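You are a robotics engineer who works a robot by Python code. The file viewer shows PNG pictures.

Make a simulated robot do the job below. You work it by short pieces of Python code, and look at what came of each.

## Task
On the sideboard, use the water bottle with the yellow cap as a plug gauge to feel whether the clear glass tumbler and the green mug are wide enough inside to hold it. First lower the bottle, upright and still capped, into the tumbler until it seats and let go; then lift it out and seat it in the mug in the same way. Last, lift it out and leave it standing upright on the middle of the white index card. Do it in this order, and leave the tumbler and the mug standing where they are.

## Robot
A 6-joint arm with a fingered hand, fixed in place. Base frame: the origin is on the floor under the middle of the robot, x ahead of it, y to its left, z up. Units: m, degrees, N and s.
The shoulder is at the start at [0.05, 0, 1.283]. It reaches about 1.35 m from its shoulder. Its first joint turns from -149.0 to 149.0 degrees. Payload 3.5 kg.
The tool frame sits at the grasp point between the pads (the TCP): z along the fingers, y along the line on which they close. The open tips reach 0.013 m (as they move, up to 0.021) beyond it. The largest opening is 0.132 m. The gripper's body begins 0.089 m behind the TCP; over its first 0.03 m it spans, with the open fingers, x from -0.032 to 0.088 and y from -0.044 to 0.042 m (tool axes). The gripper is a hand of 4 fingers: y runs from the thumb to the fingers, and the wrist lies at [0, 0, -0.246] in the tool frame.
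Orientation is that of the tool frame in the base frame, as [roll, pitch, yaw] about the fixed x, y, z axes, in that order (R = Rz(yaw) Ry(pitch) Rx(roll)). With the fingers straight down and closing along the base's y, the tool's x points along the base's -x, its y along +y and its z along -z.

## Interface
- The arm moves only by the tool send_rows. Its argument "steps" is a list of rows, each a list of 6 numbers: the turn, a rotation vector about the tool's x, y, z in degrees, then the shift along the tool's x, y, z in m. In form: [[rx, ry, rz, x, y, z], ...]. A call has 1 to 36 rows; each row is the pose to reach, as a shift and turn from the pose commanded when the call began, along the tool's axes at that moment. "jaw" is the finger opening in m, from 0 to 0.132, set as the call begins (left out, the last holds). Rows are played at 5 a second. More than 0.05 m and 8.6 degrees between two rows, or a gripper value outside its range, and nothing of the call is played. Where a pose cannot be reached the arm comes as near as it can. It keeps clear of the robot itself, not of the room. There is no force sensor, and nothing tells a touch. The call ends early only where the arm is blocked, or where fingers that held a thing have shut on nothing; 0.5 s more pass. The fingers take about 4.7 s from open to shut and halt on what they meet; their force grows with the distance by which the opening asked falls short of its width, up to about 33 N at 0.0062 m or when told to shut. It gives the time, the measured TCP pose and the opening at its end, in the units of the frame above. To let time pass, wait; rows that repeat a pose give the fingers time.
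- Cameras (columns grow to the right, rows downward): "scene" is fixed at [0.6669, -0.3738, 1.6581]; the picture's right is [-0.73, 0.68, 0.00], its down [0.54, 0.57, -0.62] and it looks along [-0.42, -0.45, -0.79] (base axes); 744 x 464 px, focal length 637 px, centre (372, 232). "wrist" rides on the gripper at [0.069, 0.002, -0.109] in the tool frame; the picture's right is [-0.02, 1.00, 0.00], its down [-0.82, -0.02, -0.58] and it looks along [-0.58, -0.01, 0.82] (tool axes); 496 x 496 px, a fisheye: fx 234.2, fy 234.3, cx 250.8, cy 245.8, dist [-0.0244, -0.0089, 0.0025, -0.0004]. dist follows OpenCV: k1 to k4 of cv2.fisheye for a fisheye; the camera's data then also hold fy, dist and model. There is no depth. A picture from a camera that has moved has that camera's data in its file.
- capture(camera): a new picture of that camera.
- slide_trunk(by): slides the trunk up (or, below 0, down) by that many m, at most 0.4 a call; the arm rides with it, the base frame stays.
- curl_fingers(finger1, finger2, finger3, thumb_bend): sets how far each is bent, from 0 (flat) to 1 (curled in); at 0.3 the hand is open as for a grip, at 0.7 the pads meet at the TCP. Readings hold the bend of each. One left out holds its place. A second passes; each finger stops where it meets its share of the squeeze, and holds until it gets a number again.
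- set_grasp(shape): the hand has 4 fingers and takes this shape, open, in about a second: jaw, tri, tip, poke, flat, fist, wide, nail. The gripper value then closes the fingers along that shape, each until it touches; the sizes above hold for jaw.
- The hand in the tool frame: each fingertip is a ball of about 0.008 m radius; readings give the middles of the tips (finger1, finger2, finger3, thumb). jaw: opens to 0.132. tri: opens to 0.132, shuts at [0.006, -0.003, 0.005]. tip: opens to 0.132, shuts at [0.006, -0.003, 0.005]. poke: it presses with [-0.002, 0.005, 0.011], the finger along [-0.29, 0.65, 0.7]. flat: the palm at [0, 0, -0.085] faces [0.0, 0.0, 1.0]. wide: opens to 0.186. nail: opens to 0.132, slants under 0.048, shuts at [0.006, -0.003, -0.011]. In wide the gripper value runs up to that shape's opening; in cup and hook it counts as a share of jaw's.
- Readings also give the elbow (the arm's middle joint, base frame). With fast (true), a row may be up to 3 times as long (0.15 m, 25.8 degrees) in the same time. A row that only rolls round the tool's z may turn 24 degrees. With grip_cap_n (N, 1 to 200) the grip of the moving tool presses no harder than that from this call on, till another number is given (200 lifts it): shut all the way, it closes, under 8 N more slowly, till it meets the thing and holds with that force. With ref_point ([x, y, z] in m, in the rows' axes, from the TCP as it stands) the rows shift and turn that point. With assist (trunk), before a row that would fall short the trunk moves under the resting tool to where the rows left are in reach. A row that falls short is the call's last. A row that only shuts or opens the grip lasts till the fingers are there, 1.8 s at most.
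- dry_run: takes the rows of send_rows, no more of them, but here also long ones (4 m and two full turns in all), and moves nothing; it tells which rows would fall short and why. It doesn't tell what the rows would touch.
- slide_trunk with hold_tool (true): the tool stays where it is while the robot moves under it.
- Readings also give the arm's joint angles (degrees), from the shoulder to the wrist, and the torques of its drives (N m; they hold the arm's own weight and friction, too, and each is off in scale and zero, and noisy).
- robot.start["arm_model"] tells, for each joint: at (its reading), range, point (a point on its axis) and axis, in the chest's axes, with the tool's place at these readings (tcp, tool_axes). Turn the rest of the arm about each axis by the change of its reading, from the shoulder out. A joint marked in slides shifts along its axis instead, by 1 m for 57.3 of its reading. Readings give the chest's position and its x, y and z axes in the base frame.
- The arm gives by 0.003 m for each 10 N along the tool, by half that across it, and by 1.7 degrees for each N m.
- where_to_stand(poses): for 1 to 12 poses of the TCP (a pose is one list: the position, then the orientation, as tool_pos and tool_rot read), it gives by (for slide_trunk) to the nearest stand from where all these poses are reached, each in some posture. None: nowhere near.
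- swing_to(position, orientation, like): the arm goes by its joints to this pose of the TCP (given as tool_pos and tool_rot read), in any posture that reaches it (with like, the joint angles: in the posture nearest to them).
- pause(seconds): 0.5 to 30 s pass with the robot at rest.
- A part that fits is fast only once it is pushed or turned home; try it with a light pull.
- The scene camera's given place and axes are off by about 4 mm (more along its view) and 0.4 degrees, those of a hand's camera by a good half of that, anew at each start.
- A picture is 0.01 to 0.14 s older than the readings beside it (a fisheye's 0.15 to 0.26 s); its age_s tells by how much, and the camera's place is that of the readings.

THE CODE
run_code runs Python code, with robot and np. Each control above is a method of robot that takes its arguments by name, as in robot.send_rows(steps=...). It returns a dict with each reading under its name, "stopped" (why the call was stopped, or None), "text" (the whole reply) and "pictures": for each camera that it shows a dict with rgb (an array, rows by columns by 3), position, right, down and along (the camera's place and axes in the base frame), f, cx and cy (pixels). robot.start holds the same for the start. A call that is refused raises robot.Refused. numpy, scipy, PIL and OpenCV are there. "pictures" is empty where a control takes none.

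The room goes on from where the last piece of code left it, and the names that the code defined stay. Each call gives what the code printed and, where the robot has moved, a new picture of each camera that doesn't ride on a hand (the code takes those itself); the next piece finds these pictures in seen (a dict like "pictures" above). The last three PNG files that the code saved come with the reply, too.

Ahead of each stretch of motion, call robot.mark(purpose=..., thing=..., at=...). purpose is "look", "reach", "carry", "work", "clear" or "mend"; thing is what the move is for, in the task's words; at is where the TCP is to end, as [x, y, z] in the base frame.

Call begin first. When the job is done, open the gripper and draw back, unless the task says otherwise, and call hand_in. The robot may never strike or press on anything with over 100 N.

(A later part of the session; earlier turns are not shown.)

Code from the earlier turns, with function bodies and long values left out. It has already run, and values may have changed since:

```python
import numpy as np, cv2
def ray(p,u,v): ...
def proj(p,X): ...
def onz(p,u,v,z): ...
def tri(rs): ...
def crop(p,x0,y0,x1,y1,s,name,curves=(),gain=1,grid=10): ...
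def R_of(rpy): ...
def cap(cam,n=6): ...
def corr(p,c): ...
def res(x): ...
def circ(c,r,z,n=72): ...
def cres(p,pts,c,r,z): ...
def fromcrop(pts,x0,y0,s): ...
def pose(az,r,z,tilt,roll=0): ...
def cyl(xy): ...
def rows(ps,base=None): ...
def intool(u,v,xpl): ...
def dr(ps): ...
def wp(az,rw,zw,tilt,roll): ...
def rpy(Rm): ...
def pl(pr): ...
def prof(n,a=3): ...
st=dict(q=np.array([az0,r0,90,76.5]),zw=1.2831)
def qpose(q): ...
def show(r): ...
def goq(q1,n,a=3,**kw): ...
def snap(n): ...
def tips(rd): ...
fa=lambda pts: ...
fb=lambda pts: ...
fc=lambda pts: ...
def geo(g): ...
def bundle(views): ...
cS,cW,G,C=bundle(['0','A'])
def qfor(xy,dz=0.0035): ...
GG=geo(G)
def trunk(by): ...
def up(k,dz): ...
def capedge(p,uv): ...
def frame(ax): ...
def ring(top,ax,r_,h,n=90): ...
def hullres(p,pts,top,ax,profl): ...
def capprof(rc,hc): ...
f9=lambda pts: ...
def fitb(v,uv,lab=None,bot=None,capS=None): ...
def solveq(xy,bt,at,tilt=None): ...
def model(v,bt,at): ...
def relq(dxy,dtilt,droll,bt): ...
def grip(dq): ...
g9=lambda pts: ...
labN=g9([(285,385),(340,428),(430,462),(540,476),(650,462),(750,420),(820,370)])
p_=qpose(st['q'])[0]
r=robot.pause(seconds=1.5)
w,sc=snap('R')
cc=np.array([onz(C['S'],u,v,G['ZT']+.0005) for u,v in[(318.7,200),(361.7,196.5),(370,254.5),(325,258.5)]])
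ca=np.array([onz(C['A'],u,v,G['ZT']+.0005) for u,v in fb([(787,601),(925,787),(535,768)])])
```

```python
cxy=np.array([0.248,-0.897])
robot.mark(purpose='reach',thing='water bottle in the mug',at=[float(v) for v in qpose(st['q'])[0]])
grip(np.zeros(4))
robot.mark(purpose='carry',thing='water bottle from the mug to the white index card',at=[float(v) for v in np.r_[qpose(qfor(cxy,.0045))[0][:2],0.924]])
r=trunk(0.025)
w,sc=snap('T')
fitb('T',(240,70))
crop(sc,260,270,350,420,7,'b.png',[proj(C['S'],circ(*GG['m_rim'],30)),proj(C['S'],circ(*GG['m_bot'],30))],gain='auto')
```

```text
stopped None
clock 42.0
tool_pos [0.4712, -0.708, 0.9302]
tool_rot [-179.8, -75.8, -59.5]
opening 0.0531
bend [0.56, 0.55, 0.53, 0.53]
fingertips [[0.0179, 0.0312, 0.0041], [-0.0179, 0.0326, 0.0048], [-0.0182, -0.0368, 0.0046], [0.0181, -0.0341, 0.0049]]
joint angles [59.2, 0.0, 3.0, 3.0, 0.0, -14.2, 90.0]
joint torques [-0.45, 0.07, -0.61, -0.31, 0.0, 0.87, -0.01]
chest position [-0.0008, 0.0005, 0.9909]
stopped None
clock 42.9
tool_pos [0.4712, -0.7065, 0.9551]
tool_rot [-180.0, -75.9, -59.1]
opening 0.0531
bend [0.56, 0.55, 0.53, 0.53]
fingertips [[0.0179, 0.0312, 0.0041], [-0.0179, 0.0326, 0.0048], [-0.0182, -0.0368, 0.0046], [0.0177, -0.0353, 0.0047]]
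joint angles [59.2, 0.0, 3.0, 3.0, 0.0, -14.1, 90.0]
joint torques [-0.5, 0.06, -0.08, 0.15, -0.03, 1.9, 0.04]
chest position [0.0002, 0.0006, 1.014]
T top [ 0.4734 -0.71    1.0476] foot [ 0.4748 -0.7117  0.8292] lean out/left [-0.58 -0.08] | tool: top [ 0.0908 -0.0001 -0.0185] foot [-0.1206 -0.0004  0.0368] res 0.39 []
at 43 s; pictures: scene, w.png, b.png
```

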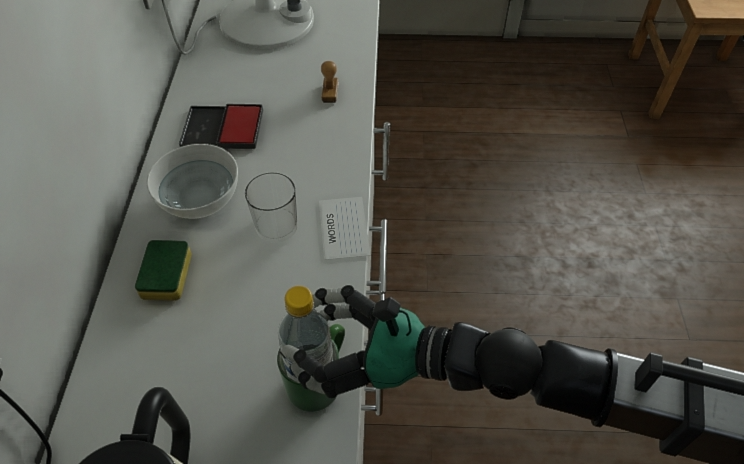

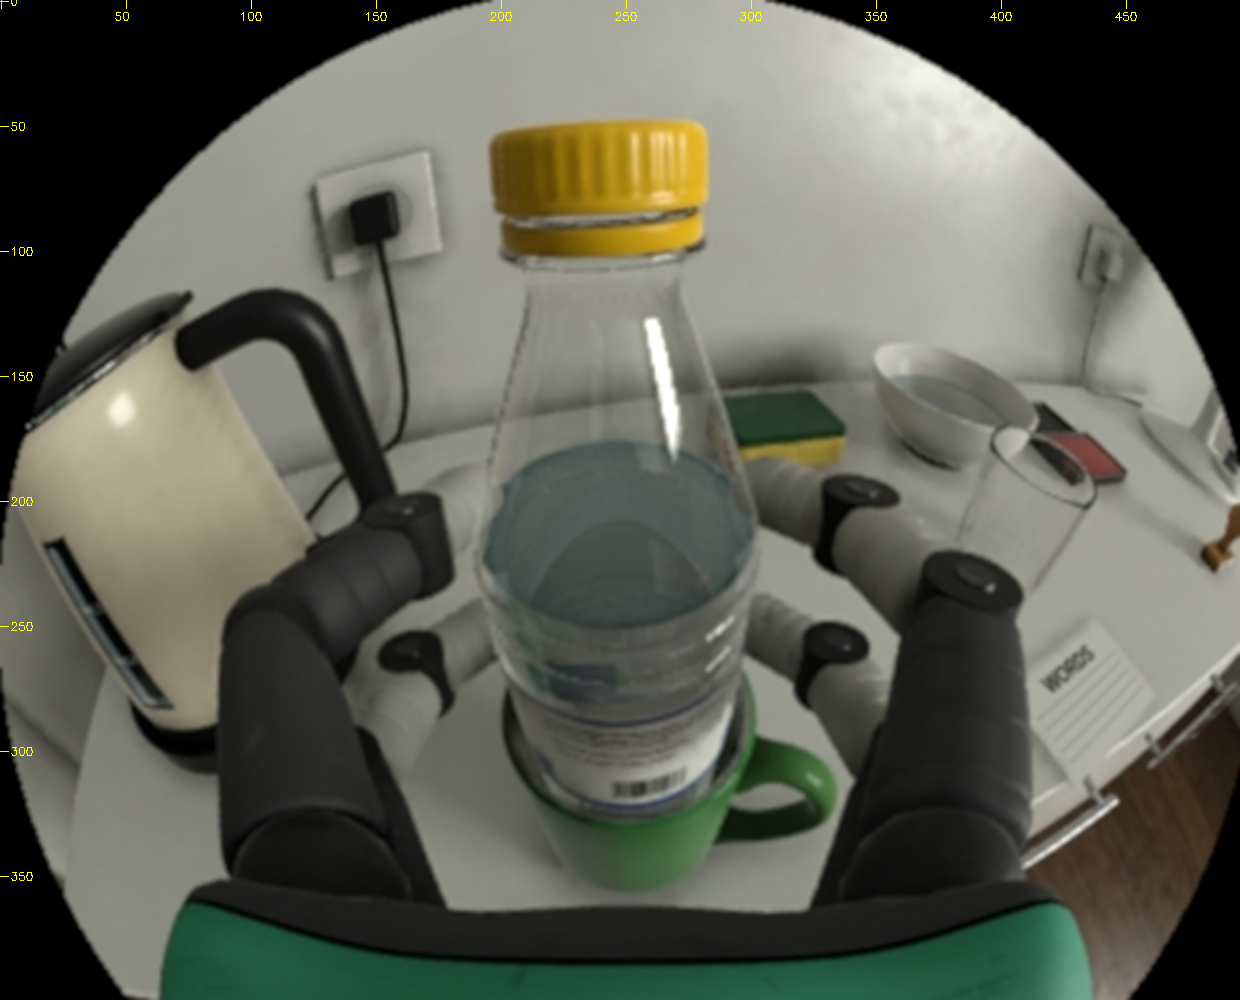

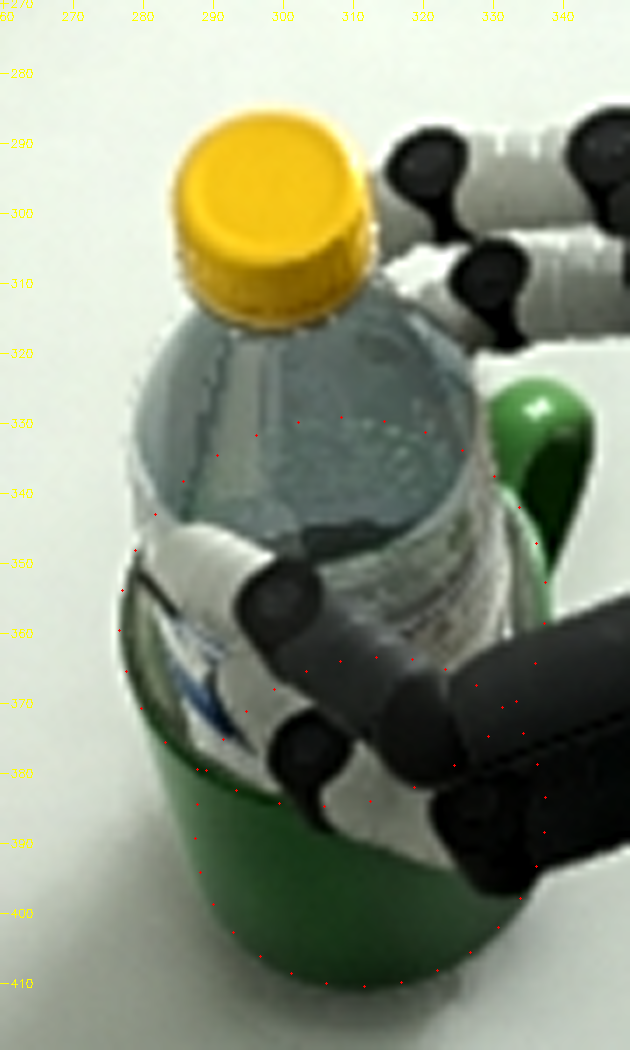

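```python
r=trunk(0.083)
bt=np.array([-0.1215,0.0003,0.0335])
p_,R_=qpose(st['q']);cur=(p_+R_@bt);print(cur)
q=relq(cxy+[0.0024,-0.001]-cur[:2],0,0,bt)
p_=qpose(q)[0]
robot.mark(purpose='carry',thing='water bottle onto the white index card',at=[float(p_[0]),float(p_[1]),0.923])
r=goq(q,13,4)
assert not r['stopped'] and np.linalg.norm(np.array(r['tool_pos'])-p_)<0.006
r=trunk(-0.105)
w,sc=snap('U')
fitb('U',(240,70),labN)
crop(w,170,260,340,370,7,'a.png',[proj(C['U'],cc),proj(C['U'],circ(cxy,.0315,0.813,40))],gain='auto')
crop(sc,300,170,390,270,10,'b.png',[proj(C['S'],cc),proj(C['S'],circ(cxy,.0315,0.813,40))],gain='auto')
```

```text
stopped None
clock 44.4
tool_pos [0.4706, -0.7072, 1.0379]
tool_rot [179.9, -75.8, -59.2]
opening 0.0531
bend [0.56, 0.55, 0.53, 0.53]
fingertips [[0.0179, 0.0312, 0.0041], [-0.0179, 0.0326, 0.0048], [-0.0182, -0.0368, 0.0046], [0.0177, -0.0353, 0.0047]]
joint angles [59.2, 0.0, 3.0, 3.0, 0.0, -14.2, 90.0]
joint torques [0.13, 0.05, -0.01, -0.05, 0.0, 1.9, 0.03]
chest position [0.0008, -0.0002, 1.0989]
[ 0.47371894 -0.71219194  0.91170469]
q [-77.4012   0.678   14.       0.    ] dfoot [-0.2233 -0.1858  0.    ]
aim [ 0.25   -0.8949  1.0377] [180.  -76.  -77.4]
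stopped None
clock 47.5
tool_pos [0.2486, -0.8931, 1.0392]
tool_rot [-179.7, -76.0, -77.7]
opening 0.0533
bend [0.56, 0.55, 0.53, 0.53]
fingertips [[0.0178, 0.0313, 0.0058], [-0.0179, 0.0326, 0.0048], [-0.0182, -0.0368, 0.0046], [0.0177, -0.0353, 0.0047]]
joint angles [77.4, 0.0, 5.6, 5.6, -0.2, -14.0, 90.3]
joint torques [-0.16, 0.06, -0.23, -0.13, -0.09, 1.73, 0.04]
chest position [0.0009, -0.0003, 1.0987]
stopped None
clock 49.2
tool_pos [0.2501, -0.8936, 0.9342]
tool_rot [-179.7, -75.9, -77.7]
opening 0.0533
bend [0.56, 0.55, 0.53, 0.53]
fingertips [[0.0178, 0.0313, 0.0058], [-0.0179, 0.0326, 0.0048], [-0.0182, -0.0368, 0.0046], [0.0177, -0.0353, 0.0047]]
joint angles [77.4, 0.0, 5.6, 5.6, -0.1, -14.0, 90.2]
joint torques [0.22, 0.06, 0.7, 0.6, 0.1, 1.75, -0.01]
chest position [-0.0001, 0.0001, 0.9936]
U top [ 0.2511 -0.8959  1.0263] foot [ 0.2506 -0.8945  0.8079] lean out/left [0.39 0.06] | tool: top [ 0.09   -0.0006 -0.02  ] foot [-1.223e-01 -1.000e-04  3.180e-02] res 0.39 [-1.8  0.   0.4  0.7  0.6 -0.3 -0.9]
at 49 s; pictures: scene, w.png, a.png, b.png
```

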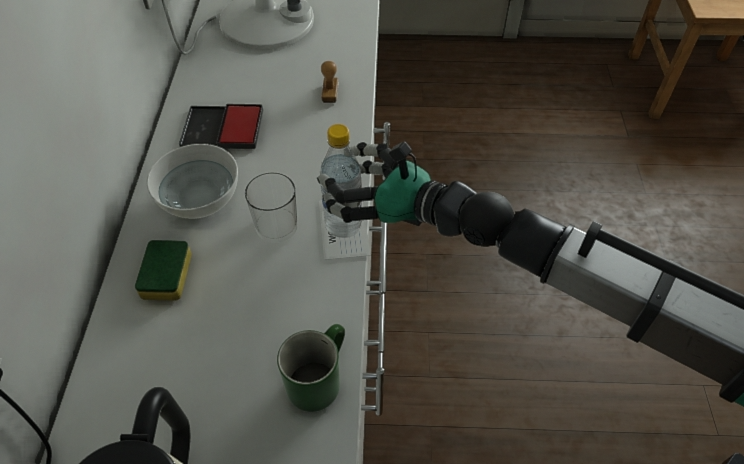

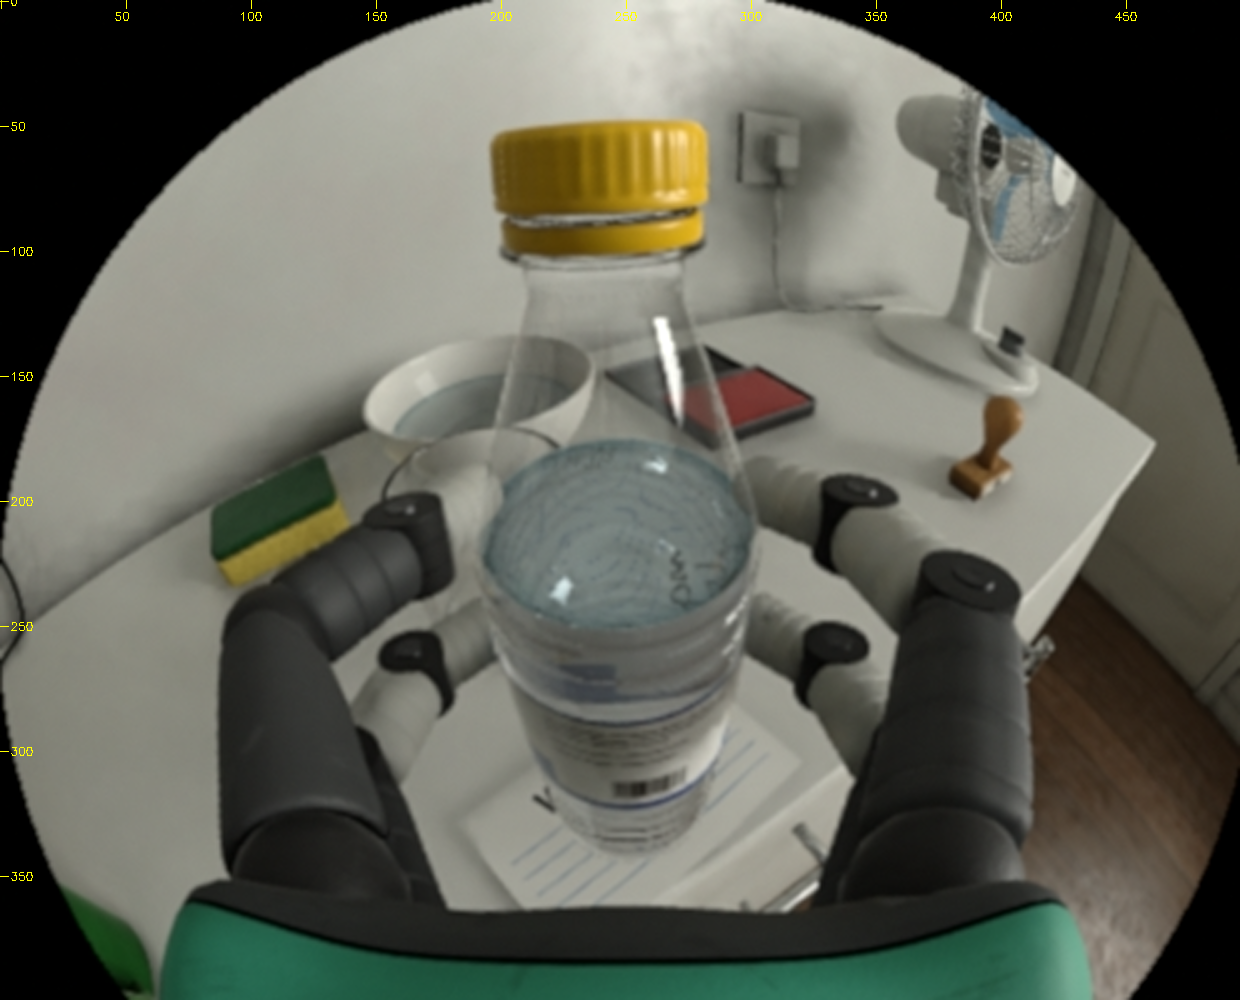

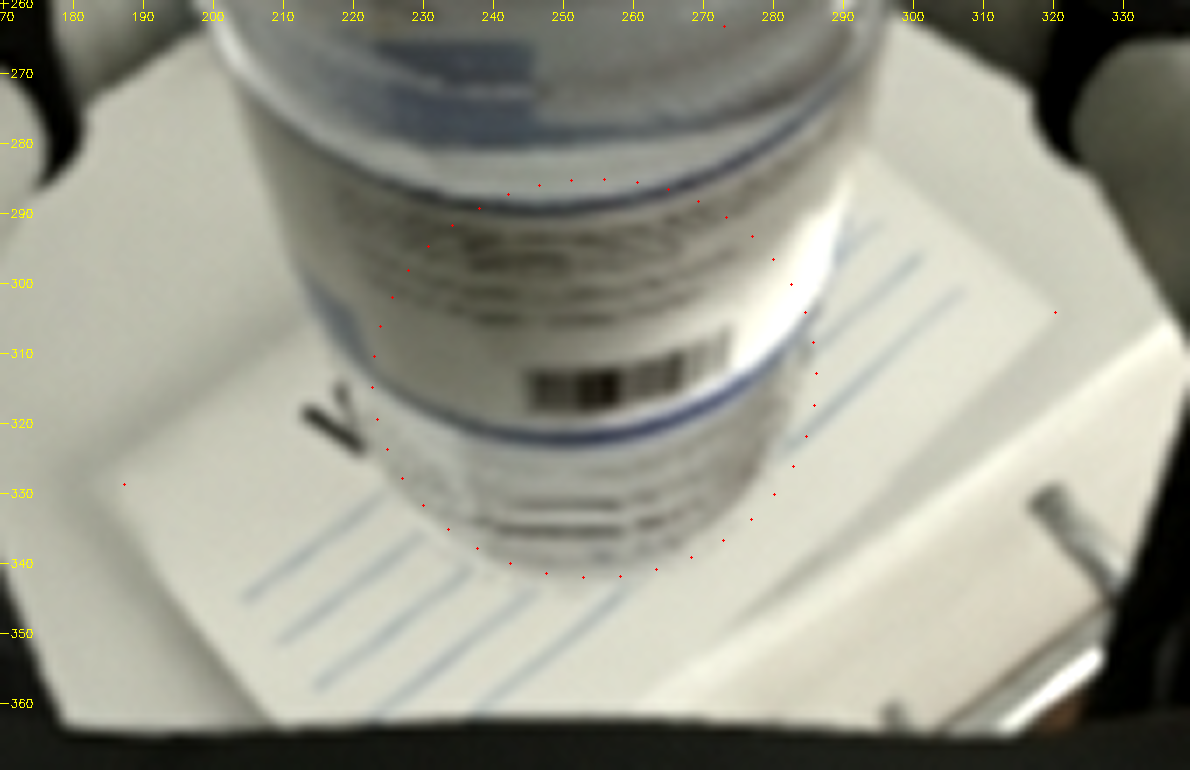

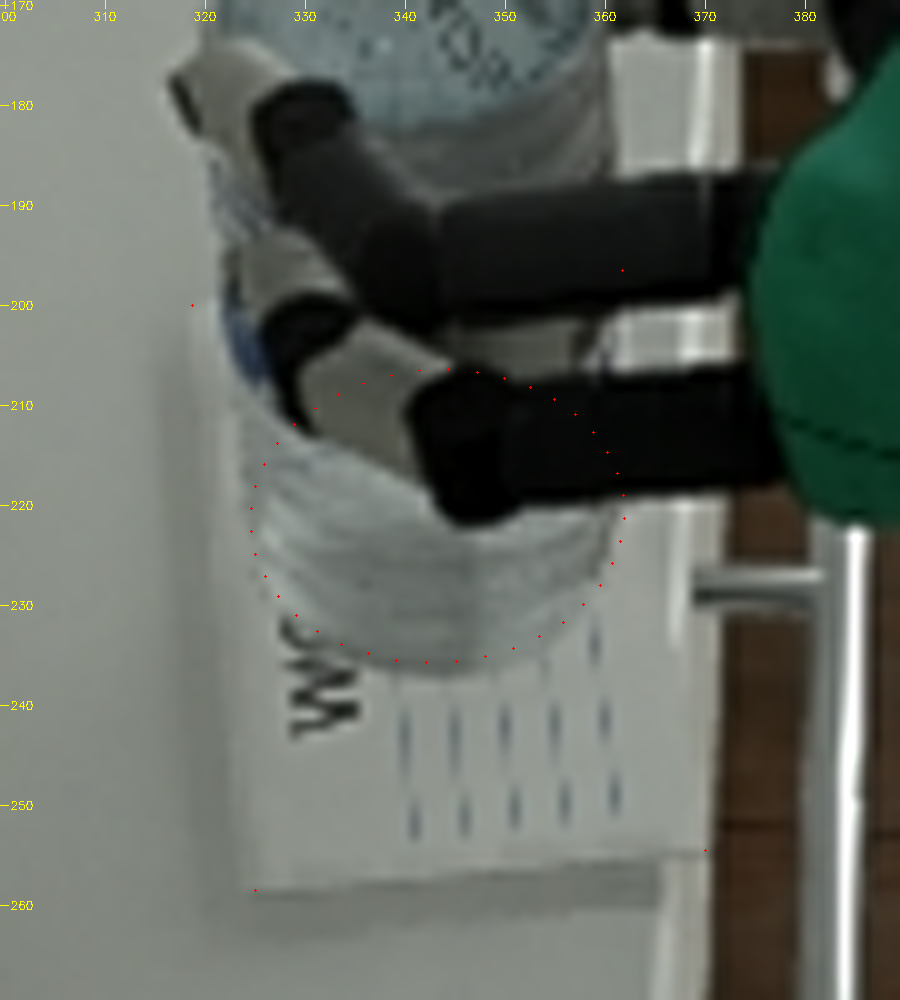

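```python
for i in range(3):
    r=trunk(-0.0112 if i==0 else -0.002)
    if r['joint torques'][5]<1.2 or r['stopped']:break
w,sc=snap('W')
fitb('W',(240,70),labN)
```

```text
stopped None
clock 49.8
tool_pos [0.249, -0.8915, 0.9245]
tool_rot [-179.5, -76.4, -77.9]
opening 0.0533
bend [0.56, 0.55, 0.53, 0.53]
fingertips [[0.0178, 0.0313, 0.0058], [-0.0179, 0.0326, 0.0048], [-0.0182, -0.0368, 0.0046], [0.0182, -0.034, 0.0054]]
joint angles [77.4, 0.0, 5.6, 5.6, -0.1, -13.7, 90.3]
joint torques [-0.53, 0.07, -0.88, -0.55, 0.12, -0.73, -0.03]
chest position [0.0001, 0.0009, 0.9819]
W top [ 0.2501 -0.8966  1.0183] foot [ 0.2504 -0.8965  0.7998] lean out/left [ 0.01 -0.08] | tool: top [ 0.0924 -0.0001 -0.017 ] foot [-0.1199 -0.      0.0344] res 0.38 [-1.8  0.   0.4  0.7  0.6 -0.3 -0.8]
at 50 s; pictures: scene, w.png
```

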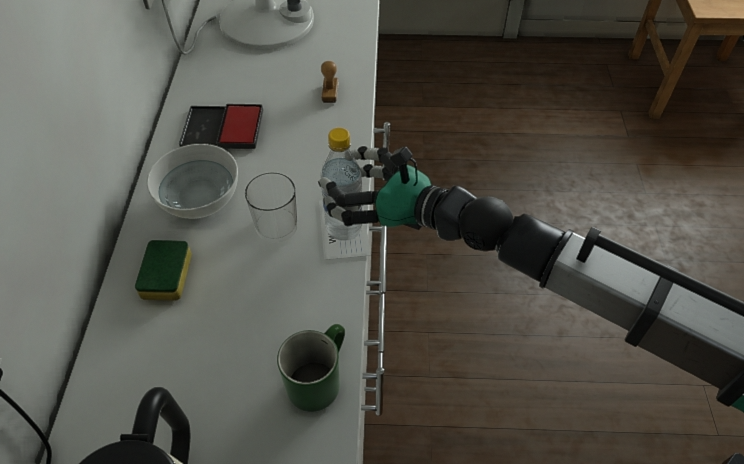

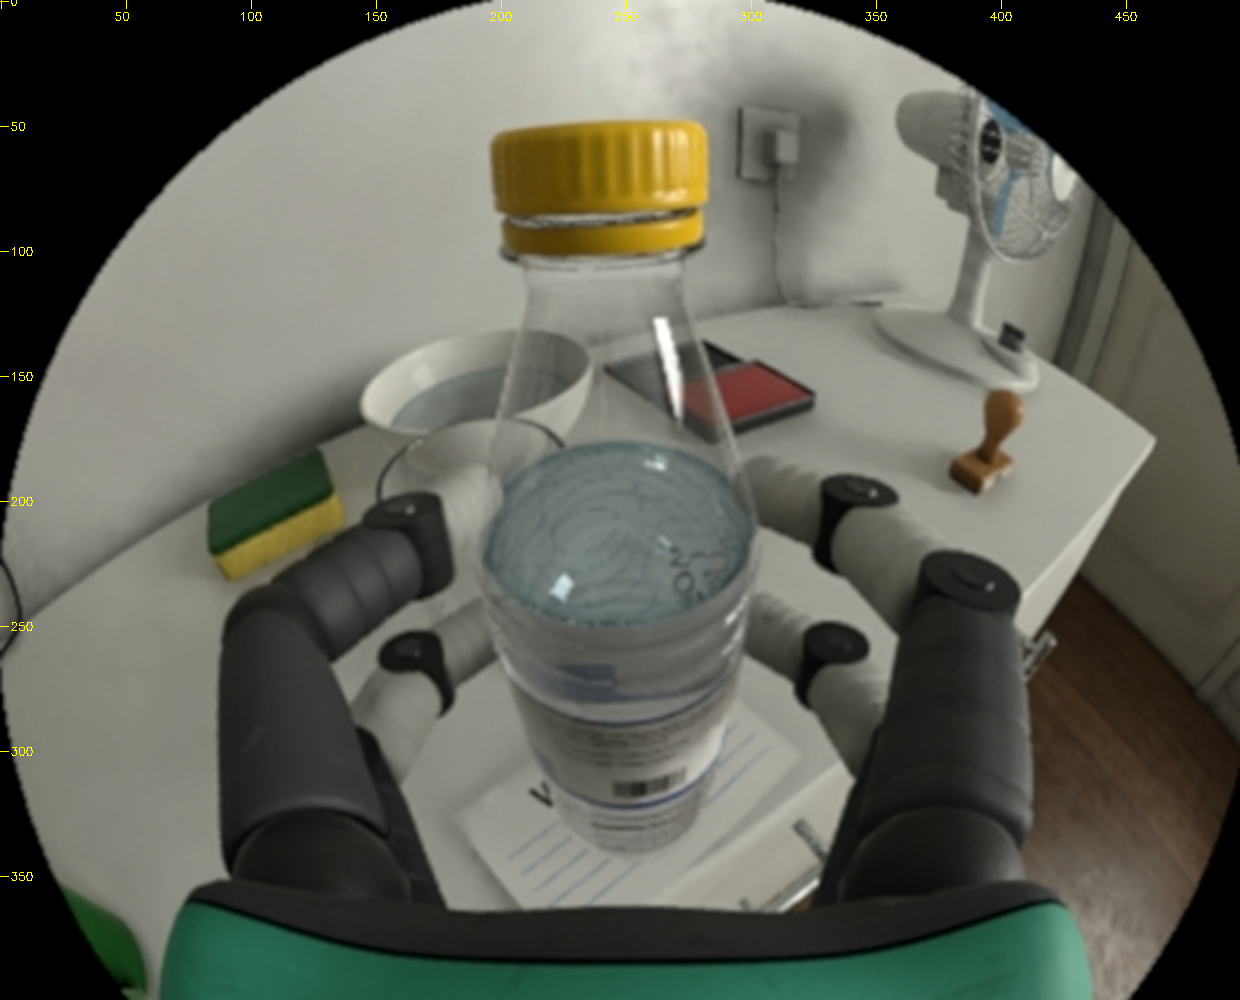

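```python
q=st['q']+[0,-0.17,0,0]
robot.mark(purpose='clear',thing='water bottle on the white index card',at=[float(v) for v in qpose(q)[0]])
r=robot.send_rows(steps=[[0]*6],jaw=0.115);print(r['opening'],r['fingertips'])
assert r['opening']>0.085
r=goq(q,10,3)
w,sc=snap('X');C['X']=corr(w,cW)
crop(w,150,60,350,290,5,'a.png',[proj(C['X'],cc),proj(C['X'],circ(cxy,.0315,0.805,40))],gain=1.4)
crop(sc,230,110,390,420,4,'b.png',[proj(C['S'],cc),proj(C['S'],circ(cxy,.0315,0.804,30)),proj(C['S'],circ(cxy,.0144,1.017,16)),proj(C['S'],circ(*GG['m_rim'],30)),proj(C['S'],circ(*GG['t_rim'],30))],gain=1.4)
```

```text
0.1155 [[0.0183, 0.0664, 0.0048], [-0.0186, 0.0647, 0.0052], [-0.0184, -0.0656, 0.0056], [0.0196, -0.0649, 0.0054]]
aim [ 0.2129 -0.729   0.9215] [180.  -76.  -77.4]
stopped None
clock 54.2
tool_pos [0.2129, -0.7251, 0.9226]
tool_rot [-179.5, -76.2, -77.8]
opening 0.1156
bend [0.35, 0.35, 0.35, 0.35]
fingertips [[0.0183, 0.0664, 0.0048], [-0.0186, 0.0647, 0.0052], [-0.0184, -0.0656, 0.0056], [0.0196, -0.0649, 0.0054]]
joint angles [77.4, 0.0, 0.7, 0.7, -0.1, -13.8, 90.2]
joint torques [-0.05, 0.07, -0.03, -0.04, 0.0, 0.95, 0.03]
chest position [-0.0003, -0.0005, 0.9805]
at 54 s; pictures: scene, w.png, a.png, b.png
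```

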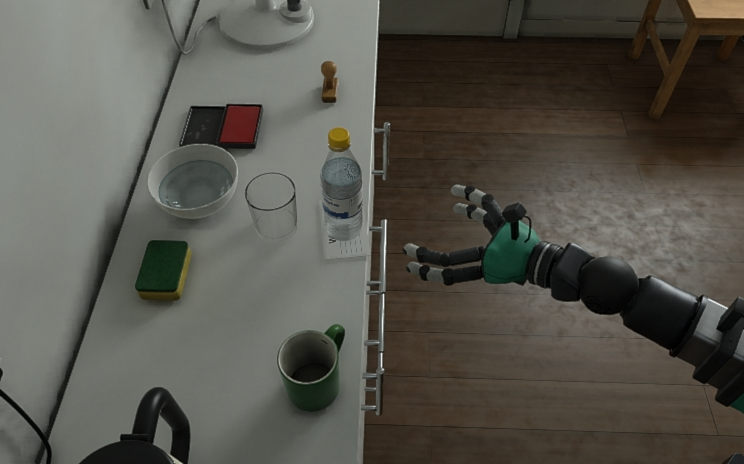

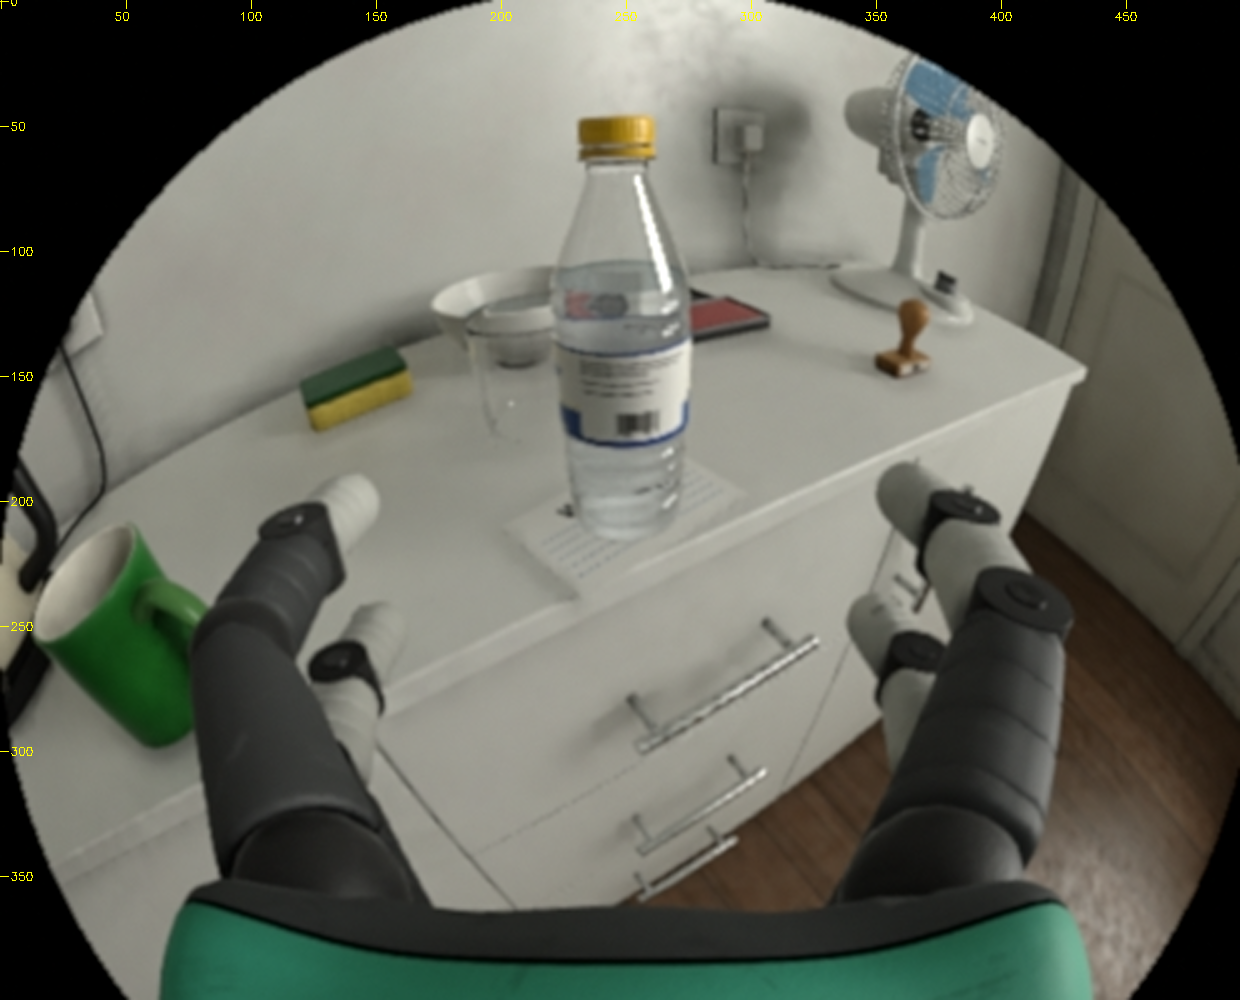

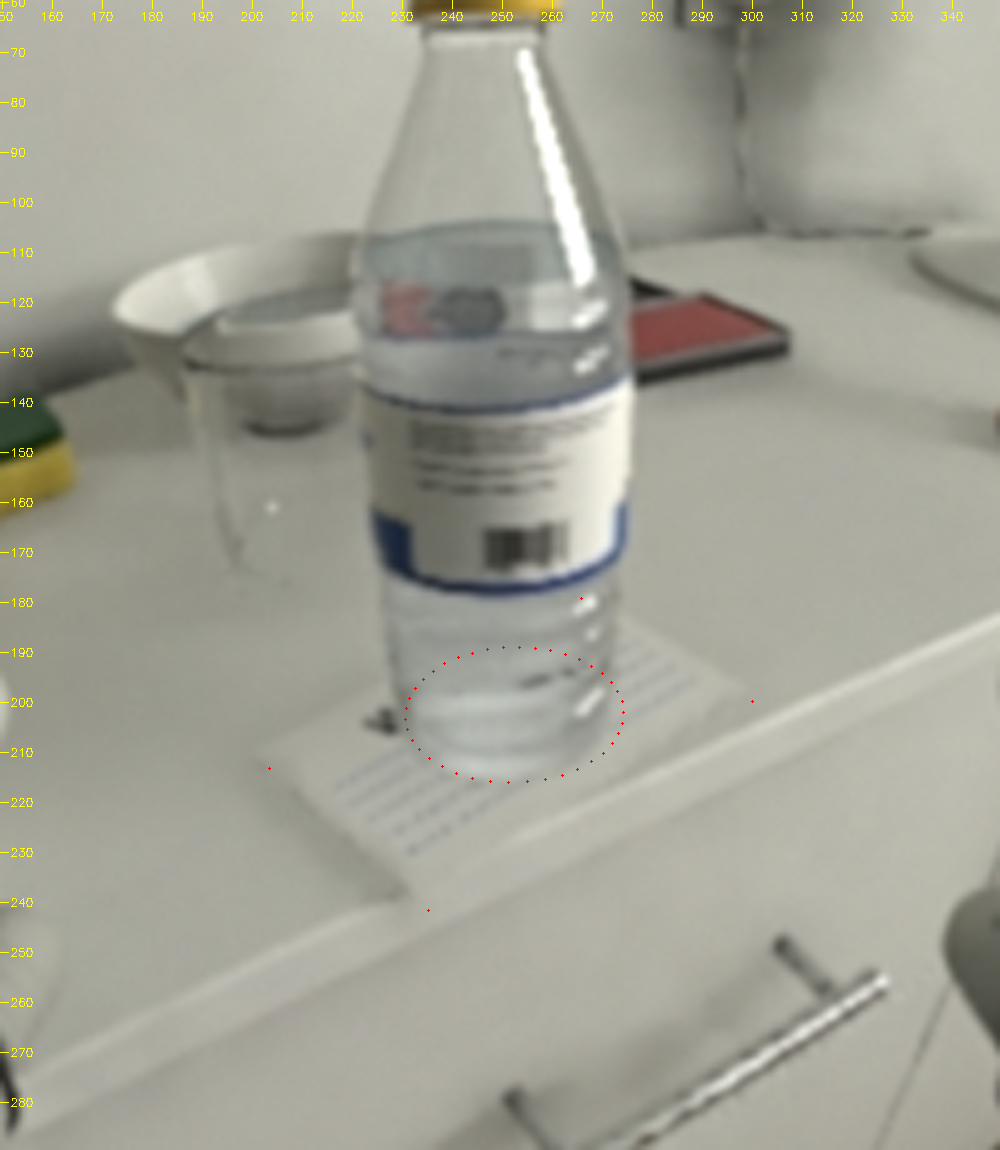

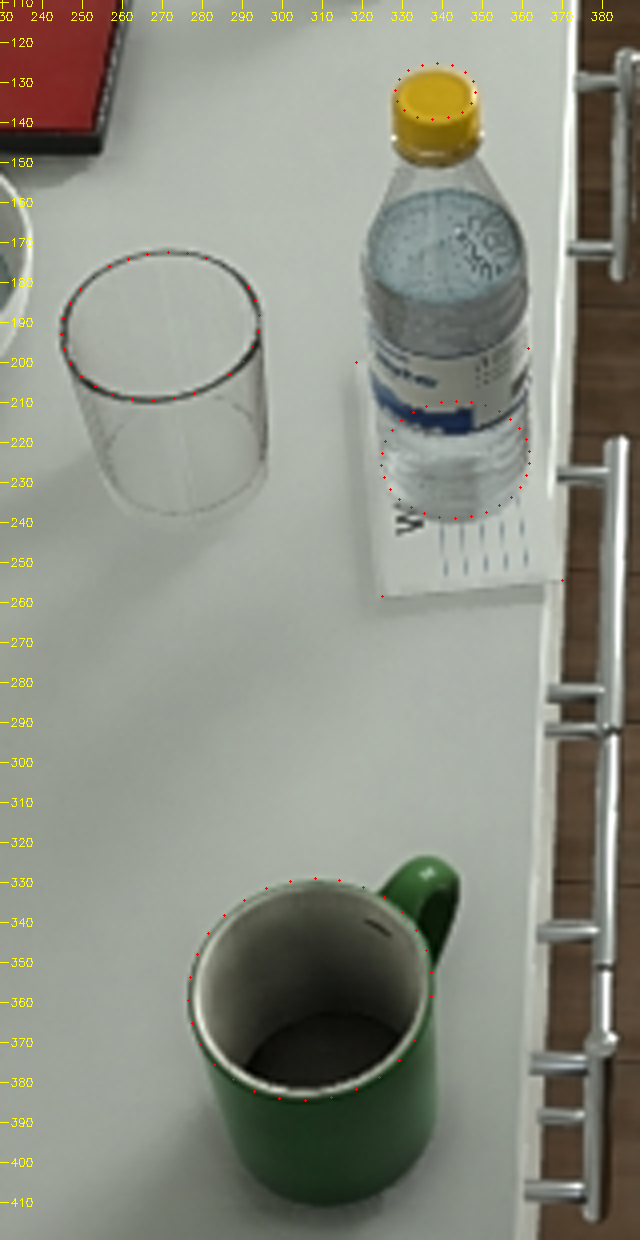

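Request:
hand_in()

```text
Handed in.
```

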